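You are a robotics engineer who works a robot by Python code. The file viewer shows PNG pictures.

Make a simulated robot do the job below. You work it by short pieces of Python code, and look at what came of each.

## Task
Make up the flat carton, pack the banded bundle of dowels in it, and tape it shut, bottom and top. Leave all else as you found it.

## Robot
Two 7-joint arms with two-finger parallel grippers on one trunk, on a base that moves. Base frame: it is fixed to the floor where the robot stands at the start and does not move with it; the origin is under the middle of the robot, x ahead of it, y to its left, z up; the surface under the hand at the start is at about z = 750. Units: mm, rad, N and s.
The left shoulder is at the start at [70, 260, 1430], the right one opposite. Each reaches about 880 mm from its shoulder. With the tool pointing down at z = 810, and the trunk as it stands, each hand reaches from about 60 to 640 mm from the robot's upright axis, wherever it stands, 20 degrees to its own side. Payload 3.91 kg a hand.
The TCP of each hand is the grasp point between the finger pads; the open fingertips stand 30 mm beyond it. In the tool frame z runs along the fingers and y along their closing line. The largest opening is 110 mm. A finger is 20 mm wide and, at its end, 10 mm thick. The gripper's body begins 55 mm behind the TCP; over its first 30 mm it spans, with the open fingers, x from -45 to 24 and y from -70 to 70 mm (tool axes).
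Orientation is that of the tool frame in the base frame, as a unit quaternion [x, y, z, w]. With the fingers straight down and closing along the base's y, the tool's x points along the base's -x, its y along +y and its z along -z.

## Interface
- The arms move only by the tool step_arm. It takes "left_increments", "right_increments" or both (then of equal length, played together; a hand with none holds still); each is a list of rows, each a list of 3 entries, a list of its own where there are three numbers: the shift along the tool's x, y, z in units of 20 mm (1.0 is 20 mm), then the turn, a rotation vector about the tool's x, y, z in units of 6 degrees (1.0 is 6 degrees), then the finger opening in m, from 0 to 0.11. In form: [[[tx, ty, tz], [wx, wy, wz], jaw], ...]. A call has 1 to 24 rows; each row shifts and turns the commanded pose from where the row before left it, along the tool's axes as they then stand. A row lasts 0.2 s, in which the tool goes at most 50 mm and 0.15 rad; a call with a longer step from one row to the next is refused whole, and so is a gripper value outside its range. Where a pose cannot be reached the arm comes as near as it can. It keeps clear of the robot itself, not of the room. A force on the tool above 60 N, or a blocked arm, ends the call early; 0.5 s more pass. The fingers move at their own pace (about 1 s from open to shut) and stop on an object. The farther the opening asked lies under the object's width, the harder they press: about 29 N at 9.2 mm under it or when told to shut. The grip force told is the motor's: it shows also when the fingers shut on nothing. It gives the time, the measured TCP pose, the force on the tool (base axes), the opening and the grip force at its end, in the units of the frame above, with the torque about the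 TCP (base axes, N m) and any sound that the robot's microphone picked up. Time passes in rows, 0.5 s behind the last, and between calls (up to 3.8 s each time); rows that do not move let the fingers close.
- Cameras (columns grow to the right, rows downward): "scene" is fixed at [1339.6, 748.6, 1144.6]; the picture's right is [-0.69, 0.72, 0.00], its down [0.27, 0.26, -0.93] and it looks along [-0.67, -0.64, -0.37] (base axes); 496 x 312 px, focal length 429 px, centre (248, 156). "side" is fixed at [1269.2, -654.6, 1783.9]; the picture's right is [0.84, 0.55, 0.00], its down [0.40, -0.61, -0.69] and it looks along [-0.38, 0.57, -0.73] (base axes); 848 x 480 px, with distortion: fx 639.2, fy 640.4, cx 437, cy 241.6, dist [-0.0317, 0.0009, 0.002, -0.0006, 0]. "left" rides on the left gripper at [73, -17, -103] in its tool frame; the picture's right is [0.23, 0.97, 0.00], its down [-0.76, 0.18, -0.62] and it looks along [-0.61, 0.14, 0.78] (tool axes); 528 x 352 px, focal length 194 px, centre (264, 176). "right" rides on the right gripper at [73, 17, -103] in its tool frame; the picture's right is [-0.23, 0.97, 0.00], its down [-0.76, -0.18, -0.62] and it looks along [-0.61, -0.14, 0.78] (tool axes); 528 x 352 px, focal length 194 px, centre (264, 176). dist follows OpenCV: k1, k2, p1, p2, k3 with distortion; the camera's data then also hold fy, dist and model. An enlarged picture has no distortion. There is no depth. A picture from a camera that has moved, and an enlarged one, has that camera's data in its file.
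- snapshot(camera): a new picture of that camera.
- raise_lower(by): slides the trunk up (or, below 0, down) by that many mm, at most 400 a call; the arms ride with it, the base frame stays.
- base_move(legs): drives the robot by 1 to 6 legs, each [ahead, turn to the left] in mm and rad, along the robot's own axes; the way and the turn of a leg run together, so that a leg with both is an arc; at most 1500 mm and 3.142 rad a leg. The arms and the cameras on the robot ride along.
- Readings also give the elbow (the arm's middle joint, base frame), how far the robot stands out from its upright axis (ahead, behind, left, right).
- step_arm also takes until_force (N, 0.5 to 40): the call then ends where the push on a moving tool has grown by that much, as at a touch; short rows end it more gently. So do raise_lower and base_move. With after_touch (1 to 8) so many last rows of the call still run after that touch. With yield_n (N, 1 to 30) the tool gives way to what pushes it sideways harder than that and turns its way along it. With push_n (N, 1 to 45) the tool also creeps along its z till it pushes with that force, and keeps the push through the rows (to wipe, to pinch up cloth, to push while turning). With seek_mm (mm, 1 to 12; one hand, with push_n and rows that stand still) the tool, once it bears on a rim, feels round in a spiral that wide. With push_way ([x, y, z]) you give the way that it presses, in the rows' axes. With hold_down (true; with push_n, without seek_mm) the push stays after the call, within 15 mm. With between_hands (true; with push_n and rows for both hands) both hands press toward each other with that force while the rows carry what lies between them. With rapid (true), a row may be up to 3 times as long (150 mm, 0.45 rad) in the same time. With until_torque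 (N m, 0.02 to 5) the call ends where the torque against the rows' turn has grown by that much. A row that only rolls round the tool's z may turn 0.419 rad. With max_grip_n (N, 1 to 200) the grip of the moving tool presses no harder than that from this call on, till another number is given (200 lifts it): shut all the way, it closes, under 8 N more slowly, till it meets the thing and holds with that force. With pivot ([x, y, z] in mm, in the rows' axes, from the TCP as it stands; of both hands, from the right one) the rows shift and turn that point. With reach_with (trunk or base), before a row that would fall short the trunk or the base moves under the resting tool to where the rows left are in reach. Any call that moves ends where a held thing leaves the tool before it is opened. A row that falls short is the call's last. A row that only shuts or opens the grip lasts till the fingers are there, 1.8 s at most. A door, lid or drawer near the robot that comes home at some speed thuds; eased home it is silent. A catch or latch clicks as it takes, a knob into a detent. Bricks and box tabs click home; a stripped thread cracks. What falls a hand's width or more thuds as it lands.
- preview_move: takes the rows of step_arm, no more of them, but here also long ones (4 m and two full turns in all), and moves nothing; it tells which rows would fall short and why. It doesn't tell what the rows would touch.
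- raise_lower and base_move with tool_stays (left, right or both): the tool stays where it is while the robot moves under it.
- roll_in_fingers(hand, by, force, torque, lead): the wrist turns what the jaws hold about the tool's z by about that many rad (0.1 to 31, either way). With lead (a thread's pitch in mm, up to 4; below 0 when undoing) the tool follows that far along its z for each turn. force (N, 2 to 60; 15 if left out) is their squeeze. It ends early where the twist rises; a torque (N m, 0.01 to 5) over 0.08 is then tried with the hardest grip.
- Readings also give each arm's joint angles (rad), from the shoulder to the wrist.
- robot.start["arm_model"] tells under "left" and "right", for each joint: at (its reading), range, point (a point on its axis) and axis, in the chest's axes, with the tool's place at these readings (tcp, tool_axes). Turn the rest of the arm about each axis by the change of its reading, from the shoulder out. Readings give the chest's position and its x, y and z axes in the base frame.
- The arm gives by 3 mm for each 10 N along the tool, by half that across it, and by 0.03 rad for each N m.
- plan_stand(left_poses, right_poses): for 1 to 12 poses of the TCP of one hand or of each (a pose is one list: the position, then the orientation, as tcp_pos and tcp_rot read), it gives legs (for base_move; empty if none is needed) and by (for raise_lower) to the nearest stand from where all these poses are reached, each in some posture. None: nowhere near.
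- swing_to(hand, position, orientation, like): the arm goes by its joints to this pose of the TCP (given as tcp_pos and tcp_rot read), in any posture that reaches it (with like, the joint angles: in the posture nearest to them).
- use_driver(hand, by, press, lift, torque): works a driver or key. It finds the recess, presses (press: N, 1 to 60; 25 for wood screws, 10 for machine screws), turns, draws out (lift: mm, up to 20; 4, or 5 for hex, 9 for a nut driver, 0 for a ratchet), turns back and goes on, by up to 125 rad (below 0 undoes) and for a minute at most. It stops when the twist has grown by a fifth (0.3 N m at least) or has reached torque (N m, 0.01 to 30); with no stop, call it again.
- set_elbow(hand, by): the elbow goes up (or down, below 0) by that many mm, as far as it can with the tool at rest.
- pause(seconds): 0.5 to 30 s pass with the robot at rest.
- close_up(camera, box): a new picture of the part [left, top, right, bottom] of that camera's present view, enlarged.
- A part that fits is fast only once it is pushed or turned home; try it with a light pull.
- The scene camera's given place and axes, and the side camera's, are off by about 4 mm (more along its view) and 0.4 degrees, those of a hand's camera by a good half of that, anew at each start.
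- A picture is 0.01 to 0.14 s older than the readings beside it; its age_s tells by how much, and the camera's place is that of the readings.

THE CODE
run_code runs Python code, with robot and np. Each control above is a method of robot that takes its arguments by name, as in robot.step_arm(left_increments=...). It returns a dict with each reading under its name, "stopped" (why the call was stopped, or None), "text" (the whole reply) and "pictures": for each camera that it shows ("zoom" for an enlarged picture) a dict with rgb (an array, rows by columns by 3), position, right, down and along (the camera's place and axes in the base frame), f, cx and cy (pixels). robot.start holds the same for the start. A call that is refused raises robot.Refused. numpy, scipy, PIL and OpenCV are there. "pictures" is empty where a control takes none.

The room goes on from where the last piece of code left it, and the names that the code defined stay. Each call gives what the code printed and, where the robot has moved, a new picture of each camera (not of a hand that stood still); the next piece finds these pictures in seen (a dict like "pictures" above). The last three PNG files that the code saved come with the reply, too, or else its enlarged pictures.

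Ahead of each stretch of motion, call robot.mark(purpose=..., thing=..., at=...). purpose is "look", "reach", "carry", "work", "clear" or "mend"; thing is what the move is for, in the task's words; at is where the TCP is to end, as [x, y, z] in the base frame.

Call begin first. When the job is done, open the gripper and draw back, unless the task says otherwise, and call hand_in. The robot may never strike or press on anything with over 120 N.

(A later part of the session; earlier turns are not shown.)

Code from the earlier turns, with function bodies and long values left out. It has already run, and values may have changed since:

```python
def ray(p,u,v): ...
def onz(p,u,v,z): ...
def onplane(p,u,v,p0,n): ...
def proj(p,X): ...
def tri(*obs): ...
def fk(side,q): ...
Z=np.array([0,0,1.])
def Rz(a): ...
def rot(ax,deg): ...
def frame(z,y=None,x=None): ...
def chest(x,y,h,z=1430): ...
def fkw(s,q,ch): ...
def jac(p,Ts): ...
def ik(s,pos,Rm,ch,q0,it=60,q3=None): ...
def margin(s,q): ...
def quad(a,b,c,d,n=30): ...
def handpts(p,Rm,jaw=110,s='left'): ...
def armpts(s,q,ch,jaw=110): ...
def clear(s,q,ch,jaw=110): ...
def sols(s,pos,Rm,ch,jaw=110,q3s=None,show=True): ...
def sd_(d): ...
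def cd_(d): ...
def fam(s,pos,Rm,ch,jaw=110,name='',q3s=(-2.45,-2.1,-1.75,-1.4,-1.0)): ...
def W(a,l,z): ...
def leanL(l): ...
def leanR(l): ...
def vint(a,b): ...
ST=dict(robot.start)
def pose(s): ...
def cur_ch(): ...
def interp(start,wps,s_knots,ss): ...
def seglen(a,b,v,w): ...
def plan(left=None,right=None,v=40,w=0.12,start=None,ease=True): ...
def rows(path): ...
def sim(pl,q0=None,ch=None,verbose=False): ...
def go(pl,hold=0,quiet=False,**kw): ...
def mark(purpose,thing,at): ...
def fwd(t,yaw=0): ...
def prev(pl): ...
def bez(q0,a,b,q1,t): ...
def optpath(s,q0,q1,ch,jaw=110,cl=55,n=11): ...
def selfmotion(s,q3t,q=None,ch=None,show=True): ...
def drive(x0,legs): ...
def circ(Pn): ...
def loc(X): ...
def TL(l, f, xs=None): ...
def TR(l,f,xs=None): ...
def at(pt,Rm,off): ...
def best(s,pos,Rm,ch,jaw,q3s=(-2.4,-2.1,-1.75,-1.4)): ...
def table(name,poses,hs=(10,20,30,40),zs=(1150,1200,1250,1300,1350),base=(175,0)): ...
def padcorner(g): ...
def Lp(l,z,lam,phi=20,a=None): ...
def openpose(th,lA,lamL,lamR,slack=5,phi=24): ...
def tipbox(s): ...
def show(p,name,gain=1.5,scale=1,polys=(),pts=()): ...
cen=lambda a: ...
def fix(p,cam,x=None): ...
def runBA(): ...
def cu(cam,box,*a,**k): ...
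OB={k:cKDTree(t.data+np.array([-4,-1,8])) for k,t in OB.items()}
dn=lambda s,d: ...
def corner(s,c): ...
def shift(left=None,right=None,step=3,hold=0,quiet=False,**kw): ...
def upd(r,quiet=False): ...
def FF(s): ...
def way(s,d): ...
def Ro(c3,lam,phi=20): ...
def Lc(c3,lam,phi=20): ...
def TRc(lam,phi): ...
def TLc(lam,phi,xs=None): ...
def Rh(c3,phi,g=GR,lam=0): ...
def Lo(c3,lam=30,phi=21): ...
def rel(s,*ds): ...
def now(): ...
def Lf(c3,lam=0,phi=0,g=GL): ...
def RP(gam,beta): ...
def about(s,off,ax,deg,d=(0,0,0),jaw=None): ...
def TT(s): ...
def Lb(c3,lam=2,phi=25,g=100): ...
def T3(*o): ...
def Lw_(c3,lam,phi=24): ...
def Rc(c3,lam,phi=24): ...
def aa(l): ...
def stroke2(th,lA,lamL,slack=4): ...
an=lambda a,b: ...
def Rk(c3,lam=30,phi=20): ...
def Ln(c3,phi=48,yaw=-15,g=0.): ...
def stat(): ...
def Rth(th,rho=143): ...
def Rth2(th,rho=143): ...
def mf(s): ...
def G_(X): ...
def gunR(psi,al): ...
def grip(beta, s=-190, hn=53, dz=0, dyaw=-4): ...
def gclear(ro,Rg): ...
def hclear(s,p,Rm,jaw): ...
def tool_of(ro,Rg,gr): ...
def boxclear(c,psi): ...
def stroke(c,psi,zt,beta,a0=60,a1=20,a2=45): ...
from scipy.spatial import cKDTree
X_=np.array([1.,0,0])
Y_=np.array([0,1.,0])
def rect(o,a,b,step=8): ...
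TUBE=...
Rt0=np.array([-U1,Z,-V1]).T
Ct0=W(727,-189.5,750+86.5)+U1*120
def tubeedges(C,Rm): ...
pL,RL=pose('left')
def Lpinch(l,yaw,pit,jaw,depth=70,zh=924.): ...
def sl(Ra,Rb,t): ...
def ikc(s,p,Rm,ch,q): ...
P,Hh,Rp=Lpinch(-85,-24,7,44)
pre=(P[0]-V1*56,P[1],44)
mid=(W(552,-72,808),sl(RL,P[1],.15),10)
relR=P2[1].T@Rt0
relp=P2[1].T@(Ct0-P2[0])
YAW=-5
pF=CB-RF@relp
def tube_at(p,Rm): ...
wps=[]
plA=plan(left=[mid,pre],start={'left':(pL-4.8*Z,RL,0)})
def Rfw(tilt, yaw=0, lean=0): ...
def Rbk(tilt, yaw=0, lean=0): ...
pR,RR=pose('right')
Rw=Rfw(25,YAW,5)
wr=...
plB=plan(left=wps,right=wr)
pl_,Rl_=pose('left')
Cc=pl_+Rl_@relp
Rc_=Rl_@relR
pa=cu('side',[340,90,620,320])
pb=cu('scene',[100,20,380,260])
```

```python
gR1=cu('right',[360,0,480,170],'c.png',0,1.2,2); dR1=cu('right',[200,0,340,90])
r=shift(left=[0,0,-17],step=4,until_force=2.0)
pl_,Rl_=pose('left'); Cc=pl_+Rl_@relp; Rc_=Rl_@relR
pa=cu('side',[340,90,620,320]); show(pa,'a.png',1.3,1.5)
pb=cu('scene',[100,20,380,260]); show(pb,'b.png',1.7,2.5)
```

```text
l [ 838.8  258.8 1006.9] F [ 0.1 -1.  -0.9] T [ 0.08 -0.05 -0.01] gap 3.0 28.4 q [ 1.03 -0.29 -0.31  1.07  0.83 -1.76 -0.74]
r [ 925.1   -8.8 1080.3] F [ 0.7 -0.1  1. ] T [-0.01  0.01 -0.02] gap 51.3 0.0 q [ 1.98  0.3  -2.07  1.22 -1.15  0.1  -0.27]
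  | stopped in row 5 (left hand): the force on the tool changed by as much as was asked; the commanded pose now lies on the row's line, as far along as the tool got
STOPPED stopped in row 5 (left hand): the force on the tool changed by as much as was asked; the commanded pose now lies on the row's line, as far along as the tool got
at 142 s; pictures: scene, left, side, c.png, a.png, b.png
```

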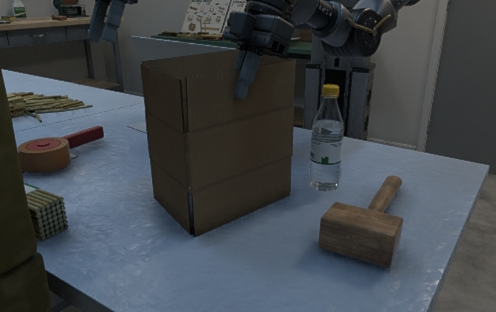

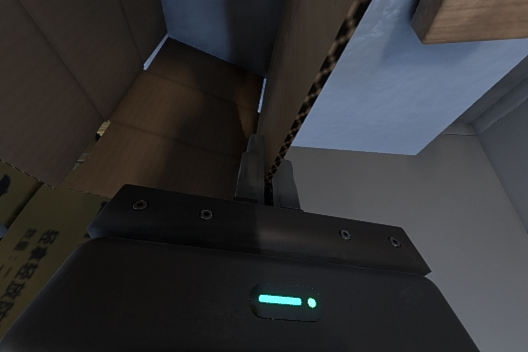

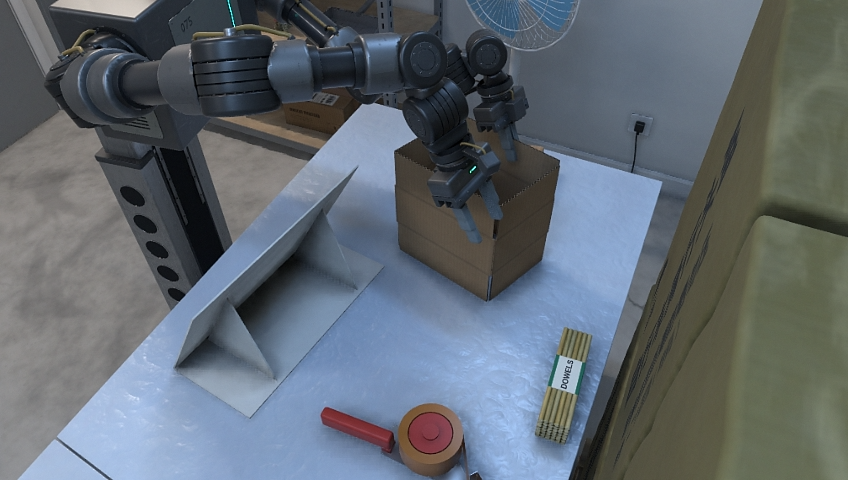

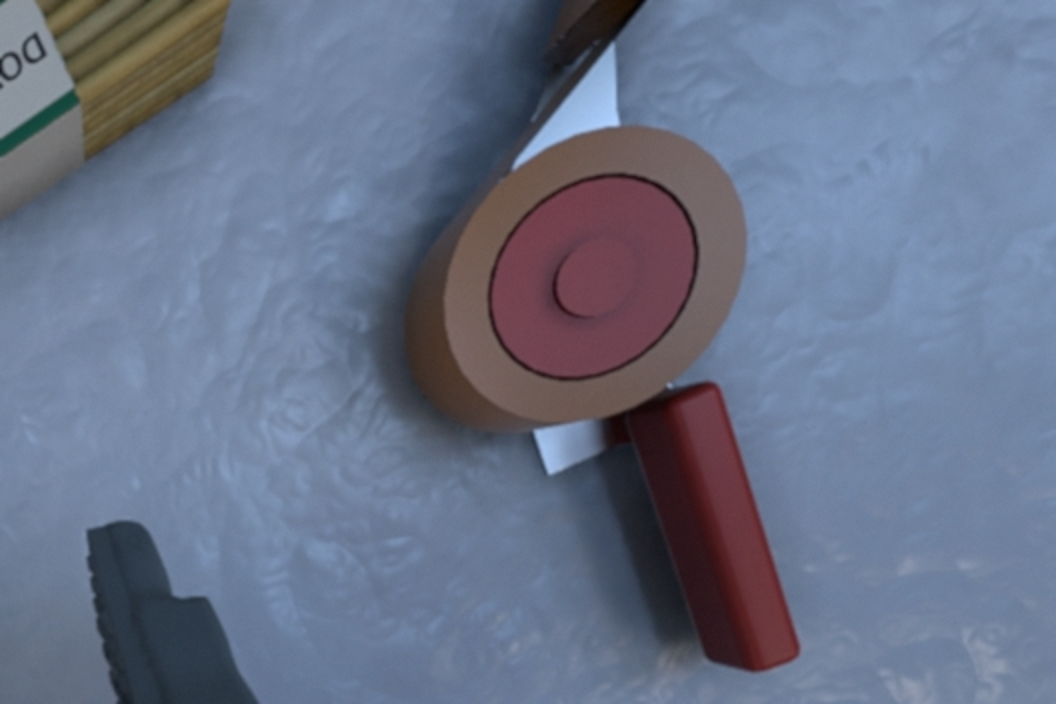

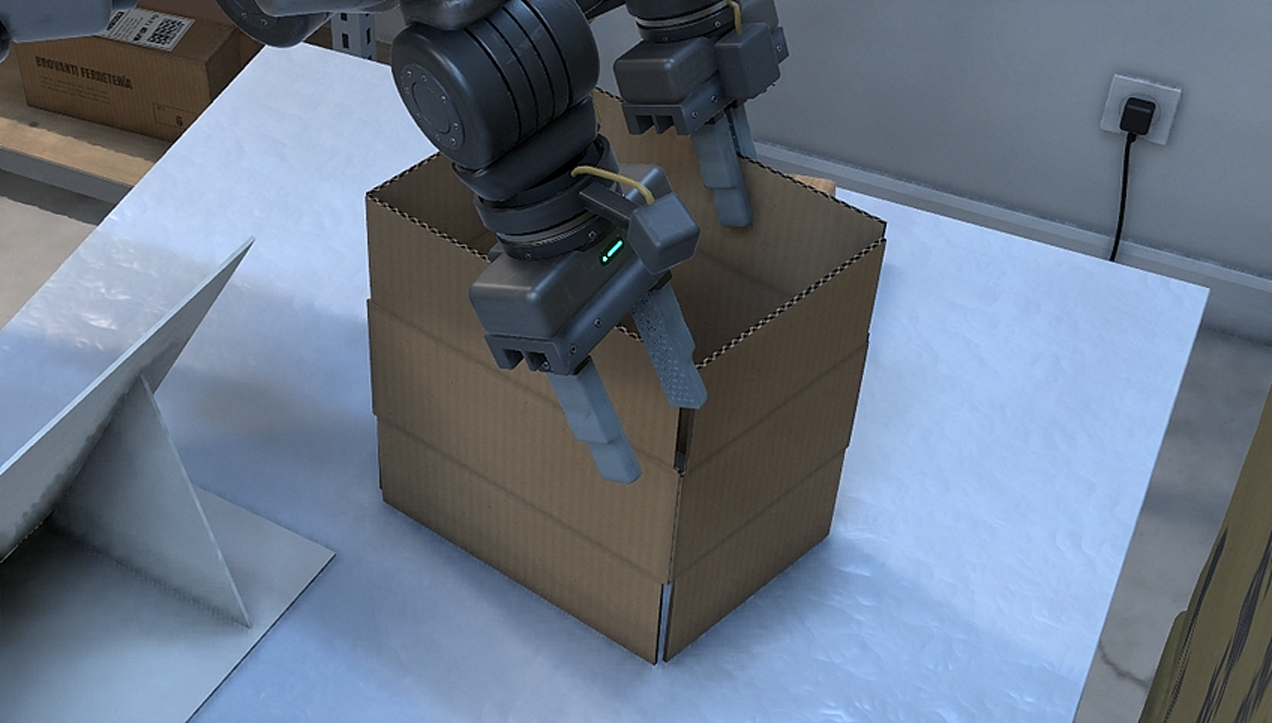

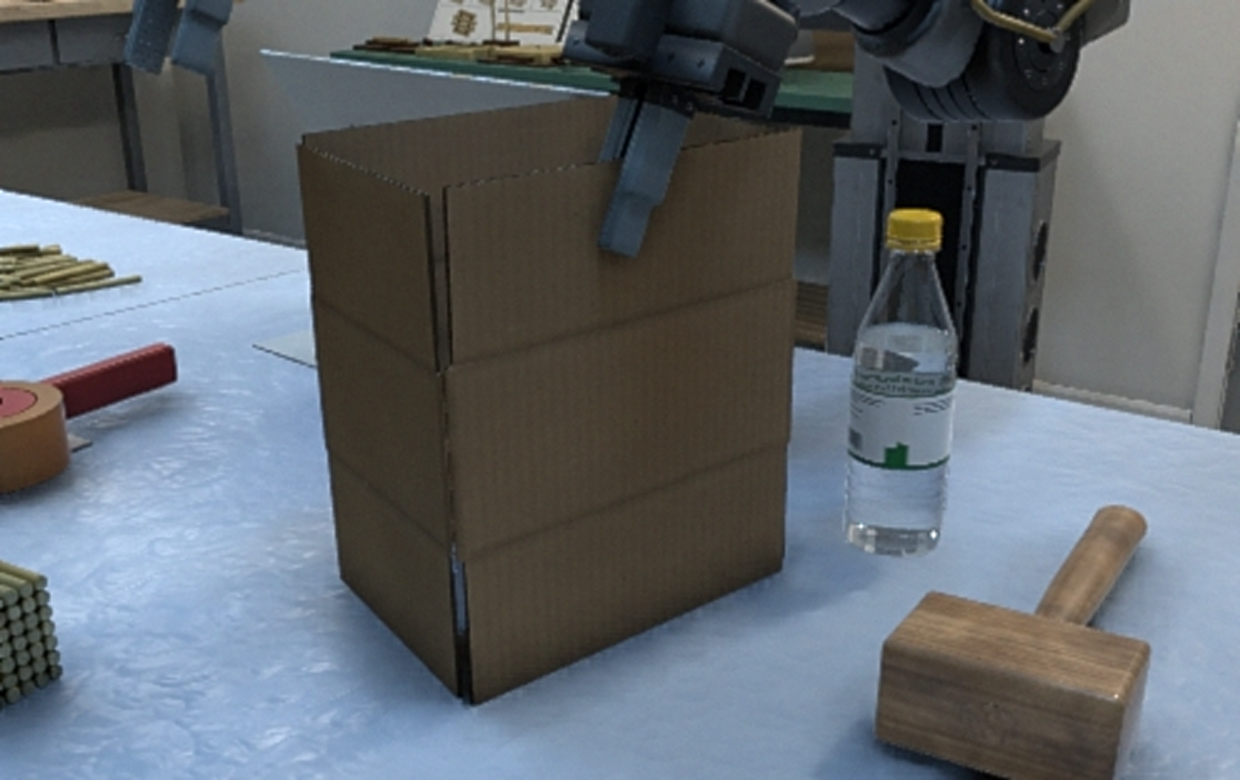

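```python
def TW(*o):
    X,e=tri(*[(p,u/s,v/s) for p,u,v,s in o]); return X.round(1),e
def OZ(p,u,v,s,z): return onz(p,u/s,v/s,z).round(1)
print('bottom NR',OZ(pa,384,501,1.5,750),'FR',OZ(pa,656,664,1.5,750),'FL',OZ(pb,473,703,2.5,750),'NL',OZ(pb,782,569,2.5,750))
print('top FL major',TW((pa,885,222,1.5),(pb,446,187,2.5)),'minor',TW((pa,884,240,1.5),(pb,427,194,2.5)))
print('hinge FL',TW((pa,869,337,1.5),(pb,443,369,2.5)),'low hinge FL',TW((pa,850,445,1.5),(pb,455,545,2.5)),'minor bottom FL',TW((pa,830,534,1.5),(pb,459,696,2.5)),'minor bottom FR',TW((pa,667,660,1.5),(pb,341,578,2.5)))
print('hinge FR',TW((pa,683,474,1.5),(pb,311,298,2.5)),'low',TW((pa,672,582,1.5),(pb,326,450,2.5)))
print('top NR',OZ(pa,367,195,1.5,1022),'hinge NR',OZ(pa,367,299,1.5,936),'low',OZ(pa,373,414,1.5,836))
```

```text
bottom NR [672.1 100.9 750. ] FR [906.8  80.1 750. ] FL [944.2 246.9 750. ] NL [708.3 266.2 750. ]
top FL major (array([ 948.1,  251.6, 1023.1]), [0.3, 0.3]) minor (array([ 952.4,  242.1, 1018.7]), [0.5, 0.5])
hinge FL (array([952.3, 246.9, 936.3]), [0.3, 0.3]) low hinge FL (array([951.7, 245.6, 842.3]), [2.2, 2.2]) minor bottom FL (array([950.7, 242.5, 754.6]), [0.9, 0.9]) minor bottom FR (array([912.8,  83.6, 754.6]), [0.1, 0.1])
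hinge FR (array([913.7,  81. , 932.7]), [1.3, 1.3]) low (array([913. ,  79.3, 837.9]), [0.2, 0.2])
top NR [ 671.9  103.6 1022. ] hinge NR [667.2 102.9 936. ] low [668.7  99.3 836. ]
at 142 s; pictures: none, as the robot has not moved
```

```python
CB=np.array([810.,174,0]); YAW=-5; g_=rot(Z,YAW)@X_; u_=np.cross(Z,g_); ZH=935.
def B(a,b,z): return CB+g_*a+u_*b+Z*z
def binv(X): d=np.array(X)-CB; return np.array([d@g_,d@u_,d[2]]).round(1)
def minor_pose(side,th,Rm,r=68,jaw=50,zh=None,half=121.,b=0):
    # side=+1 far, -1 near; finger tip face rests on the flap's outer face at flap angle th
    zh=ZH if zh is None else zh
    Hh=B(side*half,b,zh); d=-side*g_*sd_(th)+Z*cd_(th); n=side*g_*cd_(th)+Z*sd_(th)
    E=[Rm@np.array([x,0,30.]) for x in (-10,10)]
    lead=max(E,key=lambda e:-side*(e@g_))
    p=Hh+d*r-lead
    p=p+n*(1.5-min((p+e-Hh)@n for e in E))
    return (p,Rm,jaw)
RmR=Rfw(22,YAW,0); RmL=Rbk(12,YAW,0)
OB['carton']=cKDTree(B(0,0,886)+(TUBE+np.outer(TUBE[:,1]*.144,[1,0,0]))@rot(Z,YAW).T)
pL,RL=pose('left'); pR,RR=pose('right')
L0=minor_pose(-1,-14,RmL); R0=minor_pose(1,-20,RmR)
wl=[(pL-RL[:,2]*3,RL,26),(pL+np.array([-30,0,66]),sl(RL,RmL,.2),44),(L0[0]+np.array([22,12,42]),sl(RL,RmL,.9),50),L0]
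wr=[(pR+np.array([2,25,0]),RR,50),(pR+np.array([8,85,-2]),sl(RR,RmR,.4),50),(R0[0]+np.array([0,-8,42]),sl(RR,RmR,.9),50),R0]
plC=plan(left=wl,right=wr); qC=sim(plC,verbose=True)
oc=OB.pop('carton')
ths=[0,15,30,45,60,75,90,105,120,135]
plD=plan(left=[minor_pose(-1,t,RmL) for t in ths],right=[minor_pose(1,t,RmR) for t in ths],v=12,start={'left':L0,'right':R0}); qD=sim(plD,q0=qC)
OB['carton']=oc
```

```text
[ 839.  259. 1008.] [ 1.03 -0.29 -0.31  1.07  0.82 -1.76 -0.75] 0 {'board': 172, 'bottle': 85, 'mallet': 227, 'gun': 487, 'dowels': 336, 'carton': 5, 'table': 227}
    [ 836.  259. 1016.] [ 1.04 -0.27 -0.33  1.08  0.83 -1.8  -0.74] 0 {'board': 176, 'bottle': 84, 'mallet': 227, 'gun': 484, 'dowels': 339, 'carton': 13, 'table': 235}
    [ 821.  261. 1058.] [ 1.1  -0.22 -0.43  1.15  0.86 -1.97 -0.7 ] 0 {'board': 199, 'bottle': 87, 'mallet': 242, 'gun': 503, 'dowels': 371, 'carton': 21, 'table': 251}
    [ 802.  256. 1073.] [ 1.01 -0.29 -0.11  1.33 -0.   -2.   -0.09] 6 {'board': 191, 'bottle': 83, 'mallet': 240, 'gun': 507, 'dowels': 386, 'carton': 27, 'table': 228}
    [ 771.  243. 1073.] [ 0.93 -0.28 -0.2   1.44  0.08 -2.   -0.11] 36 {'board': 187, 'bottle': 84, 'mallet': 224, 'gun': 489, 'dowels': 379, 'carton': 3, 'table': 202}
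    [ 734.  226. 1072.] [ 0.8  -0.27 -0.28  1.59  0.08 -2.   -0.07] 69 {'board': 162, 'bottle': 82, 'mallet': 210, 'gun': 472, 'dowels': 378, 'carton': 3, 'table': 167}
    [ 698.  210. 1071.] [ 0.68 -0.25 -0.35  1.73  0.08 -2.   -0.02] 100 {'board': 122, 'bottle': 86, 'mallet': 204, 'gun': 460, 'dowels': 386, 'carton': 5, 'table': 135}
    [ 674.  197. 1068.] [ 0.59 -0.23 -0.4   1.82  0.08 -2.    0.01] 120 {'board': 97, 'bottle': 66, 'mallet': 207, 'gun': 456, 'dowels': 398, 'carton': -5, 'table': 114}
    [ 661.  190. 1044.] [ 0.53 -0.21 -0.44  1.86  0.08 -2.    0.04] 116 {'board': 85, 'bottle': 45, 'mallet': 213, 'gun': 456, 'dowels': 408, 'carton': -8, 'table': 100}
    [ 656.  188. 1028.] [ 0.5  -0.2  -0.45  1.87  0.08 -2.    0.04] 110 {'board': 82, 'bottle': 36, 'mallet': 217, 'gun': 457, 'dowels': 413, 'carton': -3, 'table': 94}
sim left 10 rows err 120 margin 0.01 {'board': 82, 'bottle': 36, 'mallet': 204, 'gun': 456, 'dowels': 336, 'carton': -8, 'table': 94} end [ 0.5  -0.2  -0.45  1.87  0.08 -2.    0.04]
    [ 926.    2. 1080.] [ 1.97  0.27 -2.07  1.17 -1.15  0.11 -0.27] 0 {'board': 241, 'bottle': 374, 'mallet': 472, 'gun': 299, 'dowels': 282, 'carton': 58, 'table': 298}
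    [ 928.   26. 1080.] [ 1.95  0.2  -2.08  1.08 -1.16  0.14 -0.28] 0 {'board': 244, 'bottle': 361, 'mallet': 454, 'gun': 313, 'dowels': 279, 'carton': 44, 'table': 298}
    [ 931.   58. 1079.] [ 1.93  0.08 -2.11  0.91 -1.17  0.21 -0.32] 0 {'board': 248, 'bottle': 344, 'mallet': 429, 'gun': 332, 'dowels': 277, 'carton': 40, 'table': 297}
    [ 935.   84. 1078.] [ 1.89 -0.05 -2.17  0.69 -1.19  0.32 -0.38] 0 {'board': 240, 'bottle': 331, 'mallet': 409, 'gun': 349, 'dowels': 273, 'carton': 38, 'table': 296}
    [ 941.  108. 1077.] [ 1.82 -0.24 -2.44  0.36 -1.15  0.61 -0.42] 0 {'board': 205, 'bottle': 322, 'mallet': 393, 'gun': 364, 'dowels': 270, 'carton': 37, 'table': 296}
    [ 947.  128. 1076.] [ 1.9  -0.21 -2.56  0.62 -0.93  0.66 -0.12] 17 {'board': 235, 'bottle': 306, 'mallet': 374, 'gun': 376, 'dowels': 271, 'carton': 27, 'table': 290}
    [ 952.  145. 1074.] [ 1.9  -0.23 -2.56  0.62 -0.91  0.68 -0.08] 34 {'board': 233, 'bottle': 292, 'mallet': 359, 'gun': 385, 'dowels': 273, 'carton': 18, 'table': 285}
    [ 953.  155. 1070.] [ 1.89 -0.24 -2.56  0.62 -0.9   0.69 -0.06] 45 {'board': 230, 'bottle': 281, 'mallet': 347, 'gun': 389, 'dowels': 274, 'carton': 11, 'table': 279}
    [ 953.  160. 1046.] [ 1.86 -0.24 -2.56  0.62 -0.88  0.66 -0.04] 46 {'board': 217, 'bottle': 268, 'mallet': 330, 'gun': 379, 'dowels': 257, 'carton': -1, 'table': 256}
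    [ 953.  161. 1030.] [ 1.83 -0.24 -2.56  0.62 -0.87  0.64 -0.03] 45 {'board': 209, 'bottle': 262, 'mallet': 320, 'gun': 371, 'dowels': 246, 'carton': -1, 'table': 241}
sim right 10 rows err 46 margin 0.01 {'board': 205, 'bottle': 262, 'mallet': 320, 'gun': 299, 'dowels': 246, 'carton': -1, 'table': 241} end [ 1.83 -0.24 -2.56  0.62 -0.87  0.64 -0.03]
   arm-arm 68
sim left 16 rows err 108 margin 0.01 {'board': 82, 'bottle': 40, 'mallet': 210, 'gun': 417, 'dowels': 350, 'table': 97} end [ 0.68 -0.29 -0.36  1.47 -0.   -2.    0.07]
sim right 16 rows err 41 margin 0.01 {'board': 124, 'bottle': 185, 'mallet': 247, 'gun': 353, 'dowels': 223, 'table': 145} end [ 1.57 -0.31 -2.14  0.38 -1.18  0.17 -0.37]
   arm-arm -13
at 142 s; pictures: none, as the robot has not moved
```

```python
def famq(s,pos,Rm,ch,q3s=(-2.2,-1.8,-1.4,-1.0,-.6,-.2)):
    out=[]
    for q3 in q3s:
        b=None
        for q7,q6 in ((0,.3),(2,-1),(-2,-1),(0,-1.5)):
            q,e=ik(s,np.array(pos,float),Rm,ch,[1.1,.3,q3,1,0,q6,q7],q3=q3,it=25)
            if e<1: b=q; break
        out.append(b)
    return out
def tab2(name,poses,hs,zs):
    print('==',name)
    for h in hs:
        o=[]
        for z in zs:
            ch=chest(172,-2,h,z); ss=[]
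            for s,p,Rm,j in poses:
                ss.append(''.join('.' if q is None else str(int(min(9,10*min(margin(s,q),q[3]-.3 if q[3]>.3 else 0)))) for q in famq(s,p,Rm,ch)))
            o.append('%d:'%z+'/'.join(ss))
        print(' h%3d '%h,'  '.join(o))
hs=(-10,0,10,18,28,38); zs=(1214,1320,1420)
tab2('R far',[('right',*minor_pose(1,t,Rfw(25,YAW))) for t in (-15,135)],hs,zs)
tab2('L near',[('left',*minor_pose(-1,t,Rbk(k,YAW))) for t,k in ((-15,45),(135,15))],hs,zs)
tab2('L far',[('left',*minor_pose(1,t,Rbk(k,YAW))) for t,k in ((-15,28),(135,25))],hs,zs)
tab2('R near',[('right',*minor_pose(-1,t,Rfw(k,YAW))) for t,k in ((-15,20),(135,15))],hs,zs)
```

```text
== R far
 h-10  1214:....../......  1320:....../......  1420:....../......
 h  0  1214:....../......  1320:....../......  1420:....../......
 h 10  1214:....../....0.  1320:....../......  1420:....../......
 h 18  1214:....../11112.  1320:....../..012.  1420:....../......
 h 28  1214:200002/31..21  1320:311121/332241  1420:...020/101240
 h 38  1214:20...0/30..00  1320:310..2/3210.2  1420:33223./344460
== L near
 h-10  1214:....../00....  1320:.00000/120.00  1420:200122/343104
 h  0  1214:....../11....  1320:111111/230.11  1420:333332/353103
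 h 10  1214:100000/12....  1320:0.2222/330.22  1420:344440/353230
 h 18  1214:..001./22..00  1320:.10431/331.11  1420:36653./23333.
 h 28  1214:.0011./110...  1320:14212./01111.  1420:35651./00010.
 h 38  1214:0311../......  1320:1332../......  1420:24430./......
== L far
 h-10  1214:321..1/331.01  1320:342111/353211  1420:365446/376666
 h  0  1214:331112/3310.3  1320:343334/354334  1420:322233/344453
 h 10  1214:.....1/342221  1320:.....1/333331  1420:....../....01
 h 18  1214:....../11001.  1320:....../....0.  1420:....../......
 h 28  1214:....../......  1320:....../......  1420:....../......
 h 38  1214:....../......  1320:....../......  1420:....../......
== R near
 h-10  1214:....../......  1320:....../......  1420:....../......
 h  0  1214:....../......  1320:....../......  1420:....../......
 h 10  1214:.0..../00.00.  1320:....../.0000.  1420:.0.10./...0..
 h 18  1214:0...../20....  1320:0...../11..2.  1420:00011./1122..
 h 28  1214:2...../30....  1320:2...../31.010  1420:2..00./32112.
 h 38  1214:3...../3.....  1320:2...../30..00  1420:2...../320.33
at 142 s; pictures: none, as the robot has not moved
```

```python
def chpath(s,q,pose_,ch0,ch1,n=12):
    for t in np.linspace(0,1,n)[1:]:
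        c=np.array(ch0)*(1-t)+np.array(ch1)*t; q,e=ikc(s,pose_[0],pose_[1],chest(*c),q)
    return q,e
print(cur_ch())
for zc,hh in ((1330,29),(1360,31),(1300,28)):
    print('=====',zc,hh)
    c0=(169,-3,17.8,1214); c1=(169,-3,17.8,zc); c2=(169,-3,hh,zc)
    q1={s:chpath(s,np.array(ST[s+'_joint angles']),pose(s),c0,c1)[0] for s in ('left','right')}; print({s:q.round(2) for s,q in q1.items()})
    tl=lambda t: np.interp(t,[-14,90,135],[42,22,15])
    L0=minor_pose(-1,-14,Rbk(42,YAW)); RmR=Rfw(25,YAW,3); R0=minor_pose(1,-20,RmR)
    wl=[(pL-RL[:,2]*3,RL,26),(pL+np.array([-30,0,70]),sl(RL,L0[1],.2),44),(L0[0]+np.array([40,16,52]),sl(RL,L0[1],.85),50),(L0[0]+np.array([4,2,36]),L0[1],50),L0]
    qq=sim(plan(left=wl),q0=q1,ch=chest(*c1))
    q2={'left':chpath('left',qq['left'],L0,c1,c2)[0],'right':q1['right']}; pr2,Rr2,_=fkw('right',q1['right'],chest(*c2)); print(q2['left'].round(2),pr2.round())
    qq=sim(plan(right=[(R0[0]+np.array([0,-8,42]),RmR,50),R0],start={'right':(pr2,Rr2,50)}),q0=q2,ch=chest(*c2)); q2['right']=qq['right']
    oc=OB.pop('carton')
    plD=plan(left=[minor_pose(-1,t,Rbk(tl(t),YAW)) for t in ths],right=[minor_pose(1,t,RmR) for t in ths],v=12,start={'left':L0,'right':R0}); qD=sim(plD,q0=q2,ch=chest(*c2))
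    OB['carton']=oc
```

```text
(array([ 169. ,   -2.2, 1214.8]), array([[ 0.954, -0.301,  0.   ],
       [ 0.301,  0.954,  0.   ],
       [-0.   ,  0.   ,  1.   ]]))
===== 1330 29
{'left': array([ 0.88, -0.36, -0.1 ,  0.96,  0.71, -1.44, -0.79]), 'right': array([ 1.79,  0.32, -2.11,  1.23, -1.  , -0.05, -0.24])}
sim left 11 rows err 0 margin 0.04 {'board': 104, 'bottle': 66, 'mallet': 227, 'gun': 483, 'dowels': 336, 'carton': 5, 'table': 203} end [ 0.54  0.16 -1.1   2.05  1.08 -1.63 -0.27]
   arm-arm 174
[ 0.42 -0.16 -0.92  1.86  1.   -1.54 -0.6 ] [ 912.  138. 1080.]
sim right 4 rows err 0 margin 0.38 {'board': 261, 'bottle': 284, 'mallet': 331, 'gun': 377, 'dowels': 232, 'carton': 11, 'table': 248} end [ 1.62  0.08 -2.19  0.7  -1.02  0.08 -0.24]
   arm-arm 210
sim left 17 rows err 0 margin 0.01 {'board': 95, 'bottle': 68, 'mallet': 209, 'gun': 419, 'dowels': 355, 'table': 146} end [ 0.64 -0.39 -0.49  1.06 -0.15 -1.54  0.17]
sim right 17 rows err 0 margin 0.38 {'board': 167, 'bottle': 183, 'mallet': 247, 'gun': 352, 'dowels': 222, 'table': 143} end [ 1.49  0.11 -2.16  0.98 -0.96 -0.19 -0.03]
   arm-arm 11
===== 1360 31
{'left': array([ 0.85, -0.38, -0.04,  0.91,  0.66, -1.35, -0.79]), 'right': array([ 1.74,  0.31, -2.12,  1.21, -0.96, -0.08, -0.24])}
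sim left 11 rows err 0 margin 0.02 {'board': 104, 'bottle': 66, 'mallet': 227, 'gun': 483, 'dowels': 336, 'carton': 5, 'table': 207} end [ 0.39  0.07 -0.96  1.99  1.13 -1.52 -0.51]
   arm-arm 174
[ 0.26 -0.3  -0.75  1.79  0.86 -1.39 -0.75] [ 906.  164. 1080.]
sim right 5 rows err 0 margin 0.38 {'board': 259, 'bottle': 284, 'mallet': 331, 'gun': 377, 'dowels': 232, 'carton': 11, 'table': 248} end [ 1.58  0.14 -2.18  0.75 -0.98  0.03 -0.21]
   arm-arm 210
sim left 17 rows err 0 margin 0.01 {'board': 95, 'bottle': 68, 'mallet': 209, 'gun': 419, 'dowels': 355, 'table': 146} end [ 0.69 -0.39 -0.53  0.89 -0.37 -1.4   0.39]
sim right 17 rows err 0 margin 0.39 {'board': 167, 'bottle': 183, 'mallet': 247, 'gun': 352, 'dowels': 222, 'table': 143} end [ 1.44  0.15 -2.17  0.97 -0.92 -0.22 -0.02]
   arm-arm 11
===== 1300 28
{'left': array([ 0.91, -0.35, -0.16,  1.  ,  0.75, -1.53, -0.79]), 'right': array([ 1.84,  0.32, -2.1 ,  1.24, -1.04, -0.02, -0.24])}
sim left 11 rows err 0 margin 0.06 {'board': 104, 'bottle': 66, 'mallet': 227, 'gun': 483, 'dowels': 336, 'carton': 5, 'table': 195} end [ 0.64  0.2  -1.15  2.1   1.02 -1.73 -0.13]
   arm-arm 174
[ 0.55 -0.07 -1.04  1.92  1.01 -1.66 -0.44] [ 914.  125. 1080.]
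sim right 4 rows err 0 margin 0.37 {'board': 247, 'bottle': 284, 'mallet': 331, 'gun': 377, 'dowels': 232, 'carton': 11, 'table': 248} end [ 1.67  0.06 -2.19  0.69 -1.05  0.12 -0.26]
   arm-arm 208
sim left 17 rows err 0 margin 0.01 {'board': 95, 'bottle': 68, 'mallet': 209, 'gun': 419, 'dowels': 355, 'table': 146} end [ 0.64 -0.39 -0.47  1.16 -0.12 -1.63  0.14]
sim right 17 rows err 0 margin 0.34 {'board': 167, 'bottle': 183, 'mallet': 247, 'gun': 352, 'dowels': 222, 'table': 143} end [ 1.54  0.1  -2.14  1.01 -1.   -0.17 -0.01]
   arm-arm 10
at 142 s; pictures: none, as the robot has not moved
```

```python
def simq(s,path,q,ch):
    mm=9; me=0; qs=[]
    for p,Rm,j in path[1:]:
        q,e=ikc(s,p,Rm,ch,q); mm=min(mm,margin(s,q)); me=max(me,e); qs.append(q)
    return q,mm,me,qs
def swivel(s,q,P_,ch,to):
    out=[]
    for q3 in np.arange(q[2],to,-.1 if to<q[2] else .1):
        q,e=ik(s,P_[0],P_[1],ch,q,q3=q3); out.append((q,e))
    return out
zc,hh=1340,29
c0=(169,-3,17.8,1214); c1=(169,-3,17.8,zc); c2=(169,-3,hh,zc)
q1={s:chpath(s,np.array(ST[s+'_joint angles']),pose(s),c0,c1)[0] for s in ('left','right')}
print('swivel at the pinch')
for q,e in swivel('left',q1['left'],pose('left'),chest(*c1),-2.2)[::2]: print(q.round(2),round(e),fkw('left',q,chest(*c1))[2][3][0].round())
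for tilt in (42,55):
    L0=minor_pose(-1,-14,Rbk(tilt,YAW))
    wl=[(pL-RL[:,2]*3,RL,26),(pL+np.array([-30,0,70]),sl(RL,L0[1],.2),44),(L0[0]+np.array([40,16,52]),sl(RL,L0[1],.85),50),(L0[0]+np.array([4,2,36]),L0[1],50),L0]
    q,mm,me,_=simq('left',plan(left=wl)['left'],q1['left'],chest(*c1)); print('tilt',tilt)
    for q,e in swivel('left',q,L0,chest(*c1),-2.2)[::2]: print(q.round(2),round(e),fkw('left',q,chest(*c1))[2][3][0].round())
```

```text
swivel at the pinch
[ 0.87 -0.37 -0.08  0.95  0.69 -1.41 -0.79] 0 [ 473.  222. 1137.]
[ 0.77 -0.26 -0.28  1.13  0.38 -1.55 -0.38] 29 [ 451.  249. 1101.]
[ 0.79 -0.26 -0.48  1.13  0.96 -1.6  -0.78] 60 [ 453.  245. 1105.]
[ 0.85 -0.24 -0.68  1.11  1.46 -1.71 -1.11] 80 [ 464.  251. 1119.]
[ 0.91 -0.12 -0.88  1.2   1.46 -1.93 -0.95] 93 [ 469.  292. 1127.]
[ 0.94 -0.06 -1.08  1.28  1.46 -2.   -0.78] 114 [ 469.  314. 1131.]
[ 0.97 -0.   -1.28  1.38  1.46 -2.   -0.58] 139 [ 468.  333. 1134.]
[ 1.02  0.05 -1.48  1.49  1.46 -2.   -0.38] 165 [ 469.  354. 1144.]
[ 1.09  0.09 -1.68  1.6   1.46 -2.   -0.17] 190 [ 473.  373. 1161.]
[ 1.17  0.12 -1.88  1.71  1.46 -2.    0.04] 215 [ 480.  386. 1184.]
[ 1.27  0.12 -2.08  1.8   1.46 -2.    0.26] 238 [ 491.  392. 1212.]
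tilt 42
[ 0.5   0.14 -1.07  2.03  1.1  -1.6  -0.34] 0 [ 333.  350. 1015.]
[ 0.64  0.17 -1.27  2.    1.46 -1.64 -0.47] 1 [ 367.  369. 1042.]
[ 0.77  0.22 -1.47  2.03  1.46 -1.68 -0.26] 12 [ 391.  396. 1072.]
[ 0.9   0.25 -1.67  2.06  1.46 -1.7  -0.05] 24 [ 413.  414. 1104.]
[ 1.02  0.25 -1.87  2.09  1.46 -1.7   0.15] 36 [ 435.  424. 1137.]
[ 1.14  0.23 -2.07  2.13  1.46 -1.69  0.36] 47 [ 456.  427. 1171.]
tilt 55
[ 0.05 -0.16 -0.53  2.09  0.51 -1.19 -0.49] 0 [221. 206. 971.]
[ 0.16  0.05 -0.73  2.09  0.52 -1.22 -0.18] 0 [237. 291. 970.]
[ 0.31  0.23 -0.93  2.09  0.47 -1.25  0.15] 0 [263. 364. 989.]
[ 0.48  0.36 -1.13  2.09  0.36 -1.27  0.51] 0 [ 295.  424. 1024.]
[ 0.68  0.45 -1.33  2.09  0.18 -1.28  0.91] 0 [ 331.  467. 1070.]
[ 0.89  0.48 -1.53  2.09 -0.02 -1.28  1.31] 0 [ 370.  491. 1122.]
[ 1.1   0.46 -1.73  2.09 -0.21 -1.28  1.7 ] 0 [ 409.  497. 1177.]
[ 1.3   0.4  -1.93  2.09 -0.37 -1.27  2.07] 0 [ 447.  485. 1233.]
[ 1.47  0.29 -2.13  2.09 -0.47 -1.25  2.41] 0 [ 481.  456. 1288.]
at 142 s; pictures: none, as the robot has not moved
```

```python
def Rlf(tilt,yaw=0,lean=0): return rot(Z,yaw)@rot(Y_,-tilt)@rot(X_,lean)@frame(-Z,x=Y_)
def Rrt(tilt,yaw=0,lean=0): return rot(Z,yaw)@rot(Y_,-tilt)@rot(X_,lean)@frame(-Z,x=-Y_)
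def flap_pose(Hh,inw,th,Rm,r,jaw,press=0):
    d=inw*sd_(th)+Z*cd_(th); n=-inw*cd_(th)+Z*sd_(th)
    E=[Rm@np.array([x,y*(jaw/2+10),30.]) for x in (-10,10) for y in (-1,1)]
    c=Rm@np.array([0,0,30.]); p=Hh-c
    p=p+d*(r-max((p+e-Hh)@d for e in E))
    p=p+n*(1.5-press-min((p+e-Hh)@n for e in E))
    return (p,Rm,jaw)
def minor_pose(side,th,Rm,r=68,jaw=50,half=121.,b=0): return flap_pose(B(side*half,b,ZH),-side*g_,th,Rm,r,jaw)
tl=lambda t: np.interp(t,[-14,0,90,135],[54,52,24,15])
tr=lambda t: np.interp(t,[0,90,135],[25,22,19])
Lm=lambda t: minor_pose(-1,t,Rlf(tl(t),YAW),jaw=0,b=-20,r=70)
Rm_=lambda t: minor_pose(1,t,Rfw(tr(t),YAW,0))
L0=Lm(-16); R0=Rm_(-20)
wl=[(pL-RL[:,2]*3,RL,24),(pL+np.array([-32,0,66]),sl(RL,L0[1],.08),24),(pL+np.array([-70,-20,72]),sl(RL,L0[1],.45),12),(L0[0]+np.array([36,26,50]),sl(RL,L0[1],.85),0),(L0[0]+np.array([3,3,34]),L0[1],0),L0]
plC=plan(left=wl); qq=sim(plC,q0=q1,ch=chest(*c1),verbose=True)
sw=swivel('left',qq['left'],L0,chest(*c1),-2.05)
for q,e in sw[::2]: print(q.round(2),round(e),fkw('left',q,chest(*c1))[2][3][0].round())
qL=sw[-1][0] if sw else qq['left']
q2={'left':chpath('left',qL,L0,c1,c2)[0],'right':q1['right']}; pr2,Rr2,_=fkw('right',q1['right'],chest(*c2)); print(q2['left'].round(2),pr2.round())
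qq=sim(plan(right=[(R0[0]+np.array([0,-4,42]),R0[1],50),R0],start={'right':(pr2,Rr2,50)}),q0=q2,ch=chest(*c2)); q2['right']=qq['right']
oc=OB.pop('carton')
OB['majors']=cKDTree(np.vstack([rect(B(-117,sy*84,936),g_*234,Z*86) for sy in (-1,1)]))
plD=plan(left=[Lm(t) for t in ths],right=[Rm_(t) for t in ths],v=12,start={'left':L0,'right':R0}); qD=sim(plD,q0=q2,ch=chest(*c2))
OB['carton']=oc; om=OB.pop('majors')
```

```text
[ 838.  259. 1008.] [ 0.87 -0.37 -0.08  0.95  0.7  -1.42 -0.8 ] 0 {'board': 188, 'bottle': 120, 'mallet': 226, 'gun': 485, 'dowels': 335, 'carton': 7, 'table': 227}
    [ 831.  260. 1025.] [ 0.85 -0.34 -0.17  1.04  0.74 -1.49 -0.83] 0 {'board': 191, 'bottle': 128, 'mallet': 236, 'gun': 492, 'dowels': 348, 'carton': 10, 'table': 245}
    [ 810.  260. 1069.] [ 0.84 -0.25 -0.37  1.23  0.86 -1.69 -0.87] 0 {'board': 207, 'bottle': 154, 'mallet': 269, 'gun': 517, 'dowels': 388, 'carton': 22, 'table': 289}
    [ 800.  256. 1075.] [ 0.81 -0.21 -0.45  1.32  0.85 -1.72 -0.9 ] 0 {'board': 206, 'bottle': 150, 'mallet': 275, 'gun': 520, 'dowels': 397, 'carton': 27, 'table': 291}
    [ 793.  253. 1076.] [ 0.78 -0.19 -0.5   1.4   0.83 -1.72 -0.94] 0 {'board': 203, 'bottle': 149, 'mallet': 278, 'gun': 521, 'dowels': 402, 'carton': 29, 'table': 281}
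    [ 787.  249. 1078.] [ 0.75 -0.16 -0.54  1.46  0.8  -1.71 -0.99] 0 {'board': 197, 'bottle': 145, 'mallet': 282, 'gun': 522, 'dowels': 406, 'carton': 30, 'table': 273}
    [ 781.  245. 1079.] [ 0.72 -0.14 -0.57  1.53  0.77 -1.69 -1.04] 0 {'board': 191, 'bottle': 142, 'mallet': 281, 'gun': 523, 'dowels': 409, 'carton': 32, 'table': 265}
    [ 773.  241. 1079.] [ 0.69 -0.12 -0.6   1.59  0.74 -1.67 -1.09] 0 {'board': 184, 'bottle': 139, 'mallet': 276, 'gun': 523, 'dowels': 413, 'carton': 34, 'table': 256}
    [ 763.  236. 1079.] [ 0.66 -0.09 -0.63  1.66  0.71 -1.65 -1.14] 0 {'board': 175, 'bottle': 136, 'mallet': 272, 'gun': 524, 'dowels': 419, 'carton': 36, 'table': 248}
    [ 749.  230. 1077.] [ 0.62 -0.05 -0.68  1.74  0.68 -1.63 -1.17] 0 {'board': 165, 'bottle': 133, 'mallet': 268, 'gun': 524, 'dowels': 426, 'carton': 40, 'table': 238}
    [ 732.  222. 1075.] [ 0.59 -0.01 -0.73  1.83  0.66 -1.62 -1.2 ] 0 {'board': 155, 'bottle': 129, 'mallet': 266, 'gun': 525, 'dowels': 435, 'carton': 44, 'table': 228}
    [ 713.  214. 1071.] [ 0.55  0.04 -0.79  1.91  0.63 -1.59 -1.23] 0 {'board': 147, 'bottle': 126, 'mallet': 266, 'gun': 525, 'dowels': 444, 'carton': 34, 'table': 219}
    [ 694.  205. 1067.] [ 0.53  0.09 -0.86  1.99  0.61 -1.56 -1.24] 0 {'board': 142, 'bottle': 120, 'mallet': 268, 'gun': 525, 'dowels': 454, 'carton': 24, 'table': 213}
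    [ 676.  197. 1062.] [ 0.51  0.15 -0.93  2.05  0.58 -1.53 -1.25] 0 {'board': 138, 'bottle': 116, 'mallet': 272, 'gun': 525, 'dowels': 463, 'carton': 18, 'table': 209}
    [ 658.  186. 1057.] [ 0.52  0.22 -1.03  2.11  0.55 -1.49 -1.22] 0 {'board': 128, 'bottle': 115, 'mallet': 276, 'gun': 524, 'dowels': 473, 'carton': 20, 'table': 213}
    [ 643.  174. 1049.] [ 0.58  0.3  -1.18  2.14  0.52 -1.44 -1.14] 0 {'board': 119, 'bottle': 116, 'mallet': 283, 'gun': 521, 'dowels': 480, 'carton': 24, 'table': 227}
    [ 638.  170. 1030.] [ 0.6   0.34 -1.28  2.12  0.53 -1.38 -1.09] 0 {'board': 109, 'bottle': 109, 'mallet': 288, 'gun': 512, 'dowels': 474, 'carton': 19, 'table': 234}
    [ 637.  169. 1011.] [ 0.6   0.35 -1.32  2.09  0.55 -1.33 -1.07] 0 {'board': 102, 'bottle': 98, 'mallet': 282, 'gun': 504, 'dowels': 467, 'carton': 19, 'table': 233}
sim left 18 rows err 0 margin 0.03 {'board': 102, 'bottle': 98, 'mallet': 226, 'gun': 485, 'dowels': 335, 'carton': 7, 'table': 209} end [ 0.6   0.35 -1.32  2.09  0.55 -1.33 -1.07]
   arm-arm 174
[ 0.6   0.35 -1.32  2.09  0.55 -1.33 -1.07] 0 [ 327.  428. 1043.]
[ 0.97  0.42 -1.52  2.09 -0.41 -1.33  0.14] 0 [ 399.  476. 1138.]
[ 1.2   0.34 -1.72  2.08 -0.76 -1.3   0.72] 0 [ 449.  464. 1203.]
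[ 1.37  0.25 -1.92  2.08 -0.86 -1.27  1.05] 0 [ 483.  440. 1257.]
[ 1.53  0.   -2.13  1.93 -0.52 -1.09  0.92] [ 912.  138. 1080.]
sim right 5 rows err 0 margin 0.35 {'board': 242, 'bottle': 273, 'mallet': 321, 'gun': 372, 'dowels': 226, 'carton': -2, 'table': 236} end [ 1.56  0.01 -2.22  0.55 -1.04  0.11 -0.28]
   arm-arm 193
sim left 16 rows err 0 margin 0.02 {'board': 87, 'bottle': 69, 'mallet': 250, 'gun': 422, 'dowels': 354, 'majors': 7, 'table': 144} end [ 1.42 -0.38 -2.07  0.82 -0.94  0.02  0.7 ]
sim right 16 rows err 0 margin 0.33 {'board': 189, 'bottle': 186, 'mallet': 247, 'gun': 353, 'dowels': 223, 'majors': 17, 'table': 145} end [ 1.45  0.04 -2.14  0.75 -1.02 -0.01 -0.14]
   arm-arm 12
at 142 s; pictures: none, as the robot has not moved
```

```python
tl=lambda t: np.interp(t,[-14,0,90,135],[54,52,28,22])
Lm=lambda t: minor_pose(-1,t,Rlf(tl(t),YAW,-np.interp(t,[0,90],[0,5])),jaw=0,b=-20,r=70)
Rm_=lambda t: minor_pose(1,t,Rfw(tr(t),YAW,0),b=-6)
L0=Lm(-16); R0=Rm_(-20)
mark('reach','carton short flaps',L0[0])
r=robot.raise_lower(by=120,tool_stays='both'); upd(r); print(cur_ch())
pL,RL=pose('left')
wl=[(pL-RL[:,2]*3,RL,24),(pL+np.array([-32,0,66]),sl(RL,L0[1],.08),24),(pL+np.array([-70,-20,72]),sl(RL,L0[1],.45),12),(L0[0]+np.array([36,26,50]),sl(RL,L0[1],.85),0),(L0[0]+np.array([3,3,34]),L0[1],0),L0]
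plC=plan(left=wl[1:],start={'left':(pL,RL,24)}); plC['left']=[(pL,RL,0),(pL,RL,24)]+plC['left'][1:]
sim(plC); prev(plC)
```

```text
l [ 838.5  258.4 1006.4] F [ 0.5 -0.2  0.1] T [ 0.03 -0.23 -0.04] gap 3.0 29.2 q [ 0.93 -0.32 -0.22  1.04  0.78 -1.6  -0.78]
r [ 925.3  -10.5 1080. ] F [-0.2 -0.2 -0.7] T [ 0.04 -0.01 -0.02] gap 51.3 0.1 q [ 1.88  0.32 -2.09  1.24 -1.07  0.01 -0.24]
  | left hand out of reach, approached as far as the arm can: row 1
(array([ 169.2,   -2.1, 1277.6]), array([[ 0.954, -0.301,  0.001],
       [ 0.301,  0.954,  0.   ],
       [-0.   ,  0.   ,  1.   ]]))
sim left 18 rows err 0 margin 0.08 {'board': 102, 'bottle': 98, 'mallet': 216, 'gun': 481, 'dowels': 333, 'carton': 10, 'table': 174} end [ 0.62  0.31 -1.17  2.2   0.4  -1.52 -1.05]
   arm-arm 175
preview: left hand would fall short: row 3 (row 3: the arm would meet the robot's body; short by 9.0 mm and 0.017 rad; another posture of the arm reaches the last pose; with reach_with the robot looks for a place from which the rows are in reach)
at 144 s; pictures: scene, side
```

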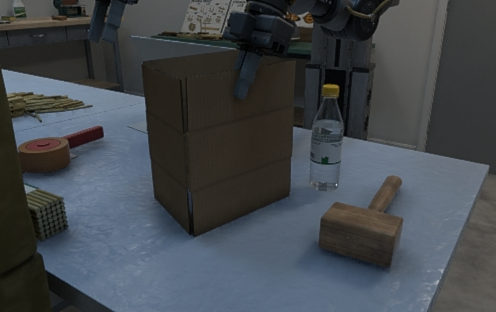

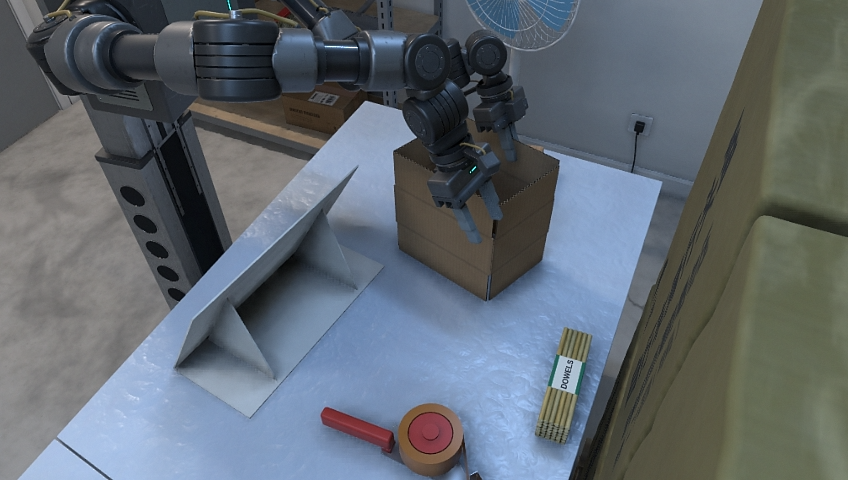

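```python
r=go({'left':[(pL,RL,0),(pL,RL,24)]},quiet=True)
r=robot.raise_lower(by=62,tool_stays='right'); upd(r); print(cur_ch()[0])
pL,RL=pose('left')
for dy in (0,15,30):
    wl=[(pL+np.array([-35,dy*.6,6]),sl(RL,L0[1],.12),24),(pL+np.array([-80,-20+dy,10]),sl(RL,L0[1],.45),12),(L0[0]+np.array([36,26+dy*.5,50]),sl(RL,L0[1],.85),0),(L0[0]+np.array([3,3,34]),L0[1],0),L0]
    plC=plan(left=wl); sim(plC); prev(plC)
```

```text
| left_mean force: [-0.16, -0.25, 0.42] / right_mean force: [0.33, -0.02, 0.07]
l [ 839.2  258.5 1066.4] F [-0.3 -0.9 -0.2] T [ 0.01  0.02 -0.01] gap 23.7 0.0 q [ 0.93 -0.33 -0.2   1.03  0.77 -1.59 -0.78]
r [ 924.9  -10.8 1079.9] F [ 0.1 -0.3  0. ] T [0.02 0.   0.  ] gap 51.3 0.0 q [ 1.77  0.31 -2.12  1.22 -0.99 -0.06 -0.24]
[ 170.3   -2.5 1342.4]
sim left 16 rows err 0 margin 0.11 {'board': 102, 'bottle': 98, 'mallet': 266, 'gun': 504, 'dowels': 377, 'carton': 19, 'table': 210} end [ 0.65  0.38 -1.39  2.09  0.53 -1.33 -0.98]
   arm-arm 173
preview: every row is in reach
sim left 16 rows err 0 margin 0.11 {'board': 102, 'bottle': 98, 'mallet': 267, 'gun': 504, 'dowels': 379, 'carton': 19, 'table': 205} end [ 0.66  0.38 -1.39  2.09  0.52 -1.33 -0.96]
   arm-arm 176
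preview: every row is in reach
sim left 16 rows err 0 margin 0.12 {'board': 102, 'bottle': 98, 'mallet': 264, 'gun': 504, 'dowels': 381, 'carton': 18, 'table': 199} end [ 0.66  0.38 -1.4   2.09  0.51 -1.33 -0.95]
   arm-arm 179
preview: every row is in reach
at 146 s; pictures: scene, left, side
```

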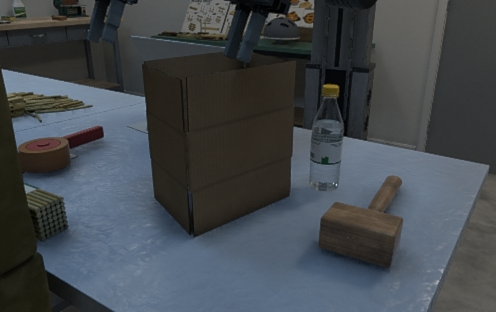

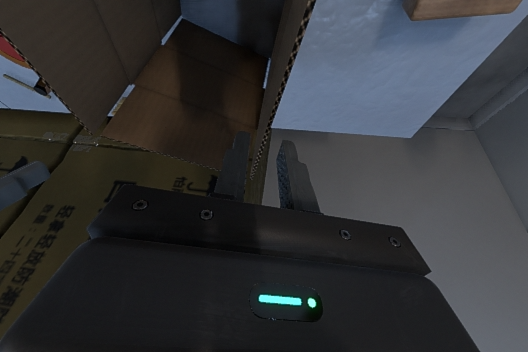

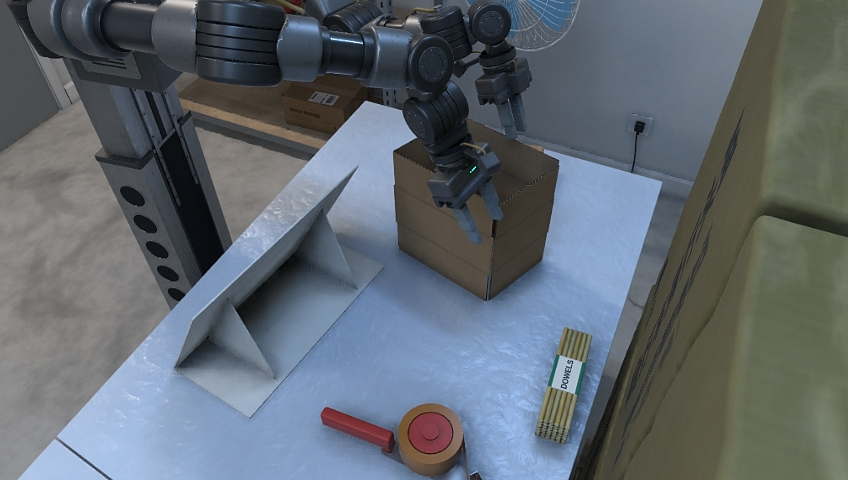

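```python
dy=0
wl=[(pL+np.array([-35,dy*.6,6]),sl(RL,L0[1],.12),24),(pL+np.array([-80,-20+dy,10]),sl(RL,L0[1],.45),12),(L0[0]+np.array([36,26+dy*.5,50]),sl(RL,L0[1],.85),0),(L0[0]+np.array([3,3,34]),L0[1],0),L0]
r=go(plan(left=wl)); now(); print(ST.get('left_elbow'),[k for k in ST if 'elbow' in k])
sw=swivel('left',np.array(ST['left_joint angles']),pose('left'),cur_ch(),-2.1)
for q,e in sw[::2]: print(q.round(2),round(e),fkw('left',q,cur_ch())[2][3][0].round())
```

```text
l [ 632.9  169.8 1012.2] F [-0.6 -0.4  0.4] T [-0.01 -0.02 -0.01] gap 0.1 22.4 q [ 0.71  0.4  -1.46  2.1   0.5  -1.35 -0.88]
r [ 925.1  -11.7 1080.7] F [ 0.7 -0.2  0.1] T [-0.02  0.    0.  ] gap 51.3 0.0 q [ 1.77  0.31 -2.12  1.23 -0.99 -0.06 -0.24]
   err l [-4.1  0.7  0.8] 0.4 deg
{'left': {'board': 103, 'bottle': 102, 'mallet': 285, 'gun': 507, 'dowels': 470, 'carton': 22, 'table': 239}, 'right': {'board': 241, 'bottle': 382, 'mallet': 482, 'gun': 293, 'dowels': 284, 'carton': 68, 'table': 299}}
[349.4, 451.6, 1073.4] ['left_elbow', 'right_elbow']
[ 0.69  0.39 -1.46  2.1   0.61 -1.34 -0.99] 0 [ 346.  445. 1066.]
[ 1.14  0.36 -1.66  2.1  -0.78 -1.33  0.67] 0 [ 441.  467. 1187.]
[ 1.32  0.27 -1.86  2.09 -0.96 -1.3   1.07] 0 [ 479.  443. 1242.]
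[ 1.47  0.16 -2.06  2.09 -0.98 -1.26  1.34] 0 [ 506.  411. 1292.]
at 150 s; pictures: scene, left, side
```

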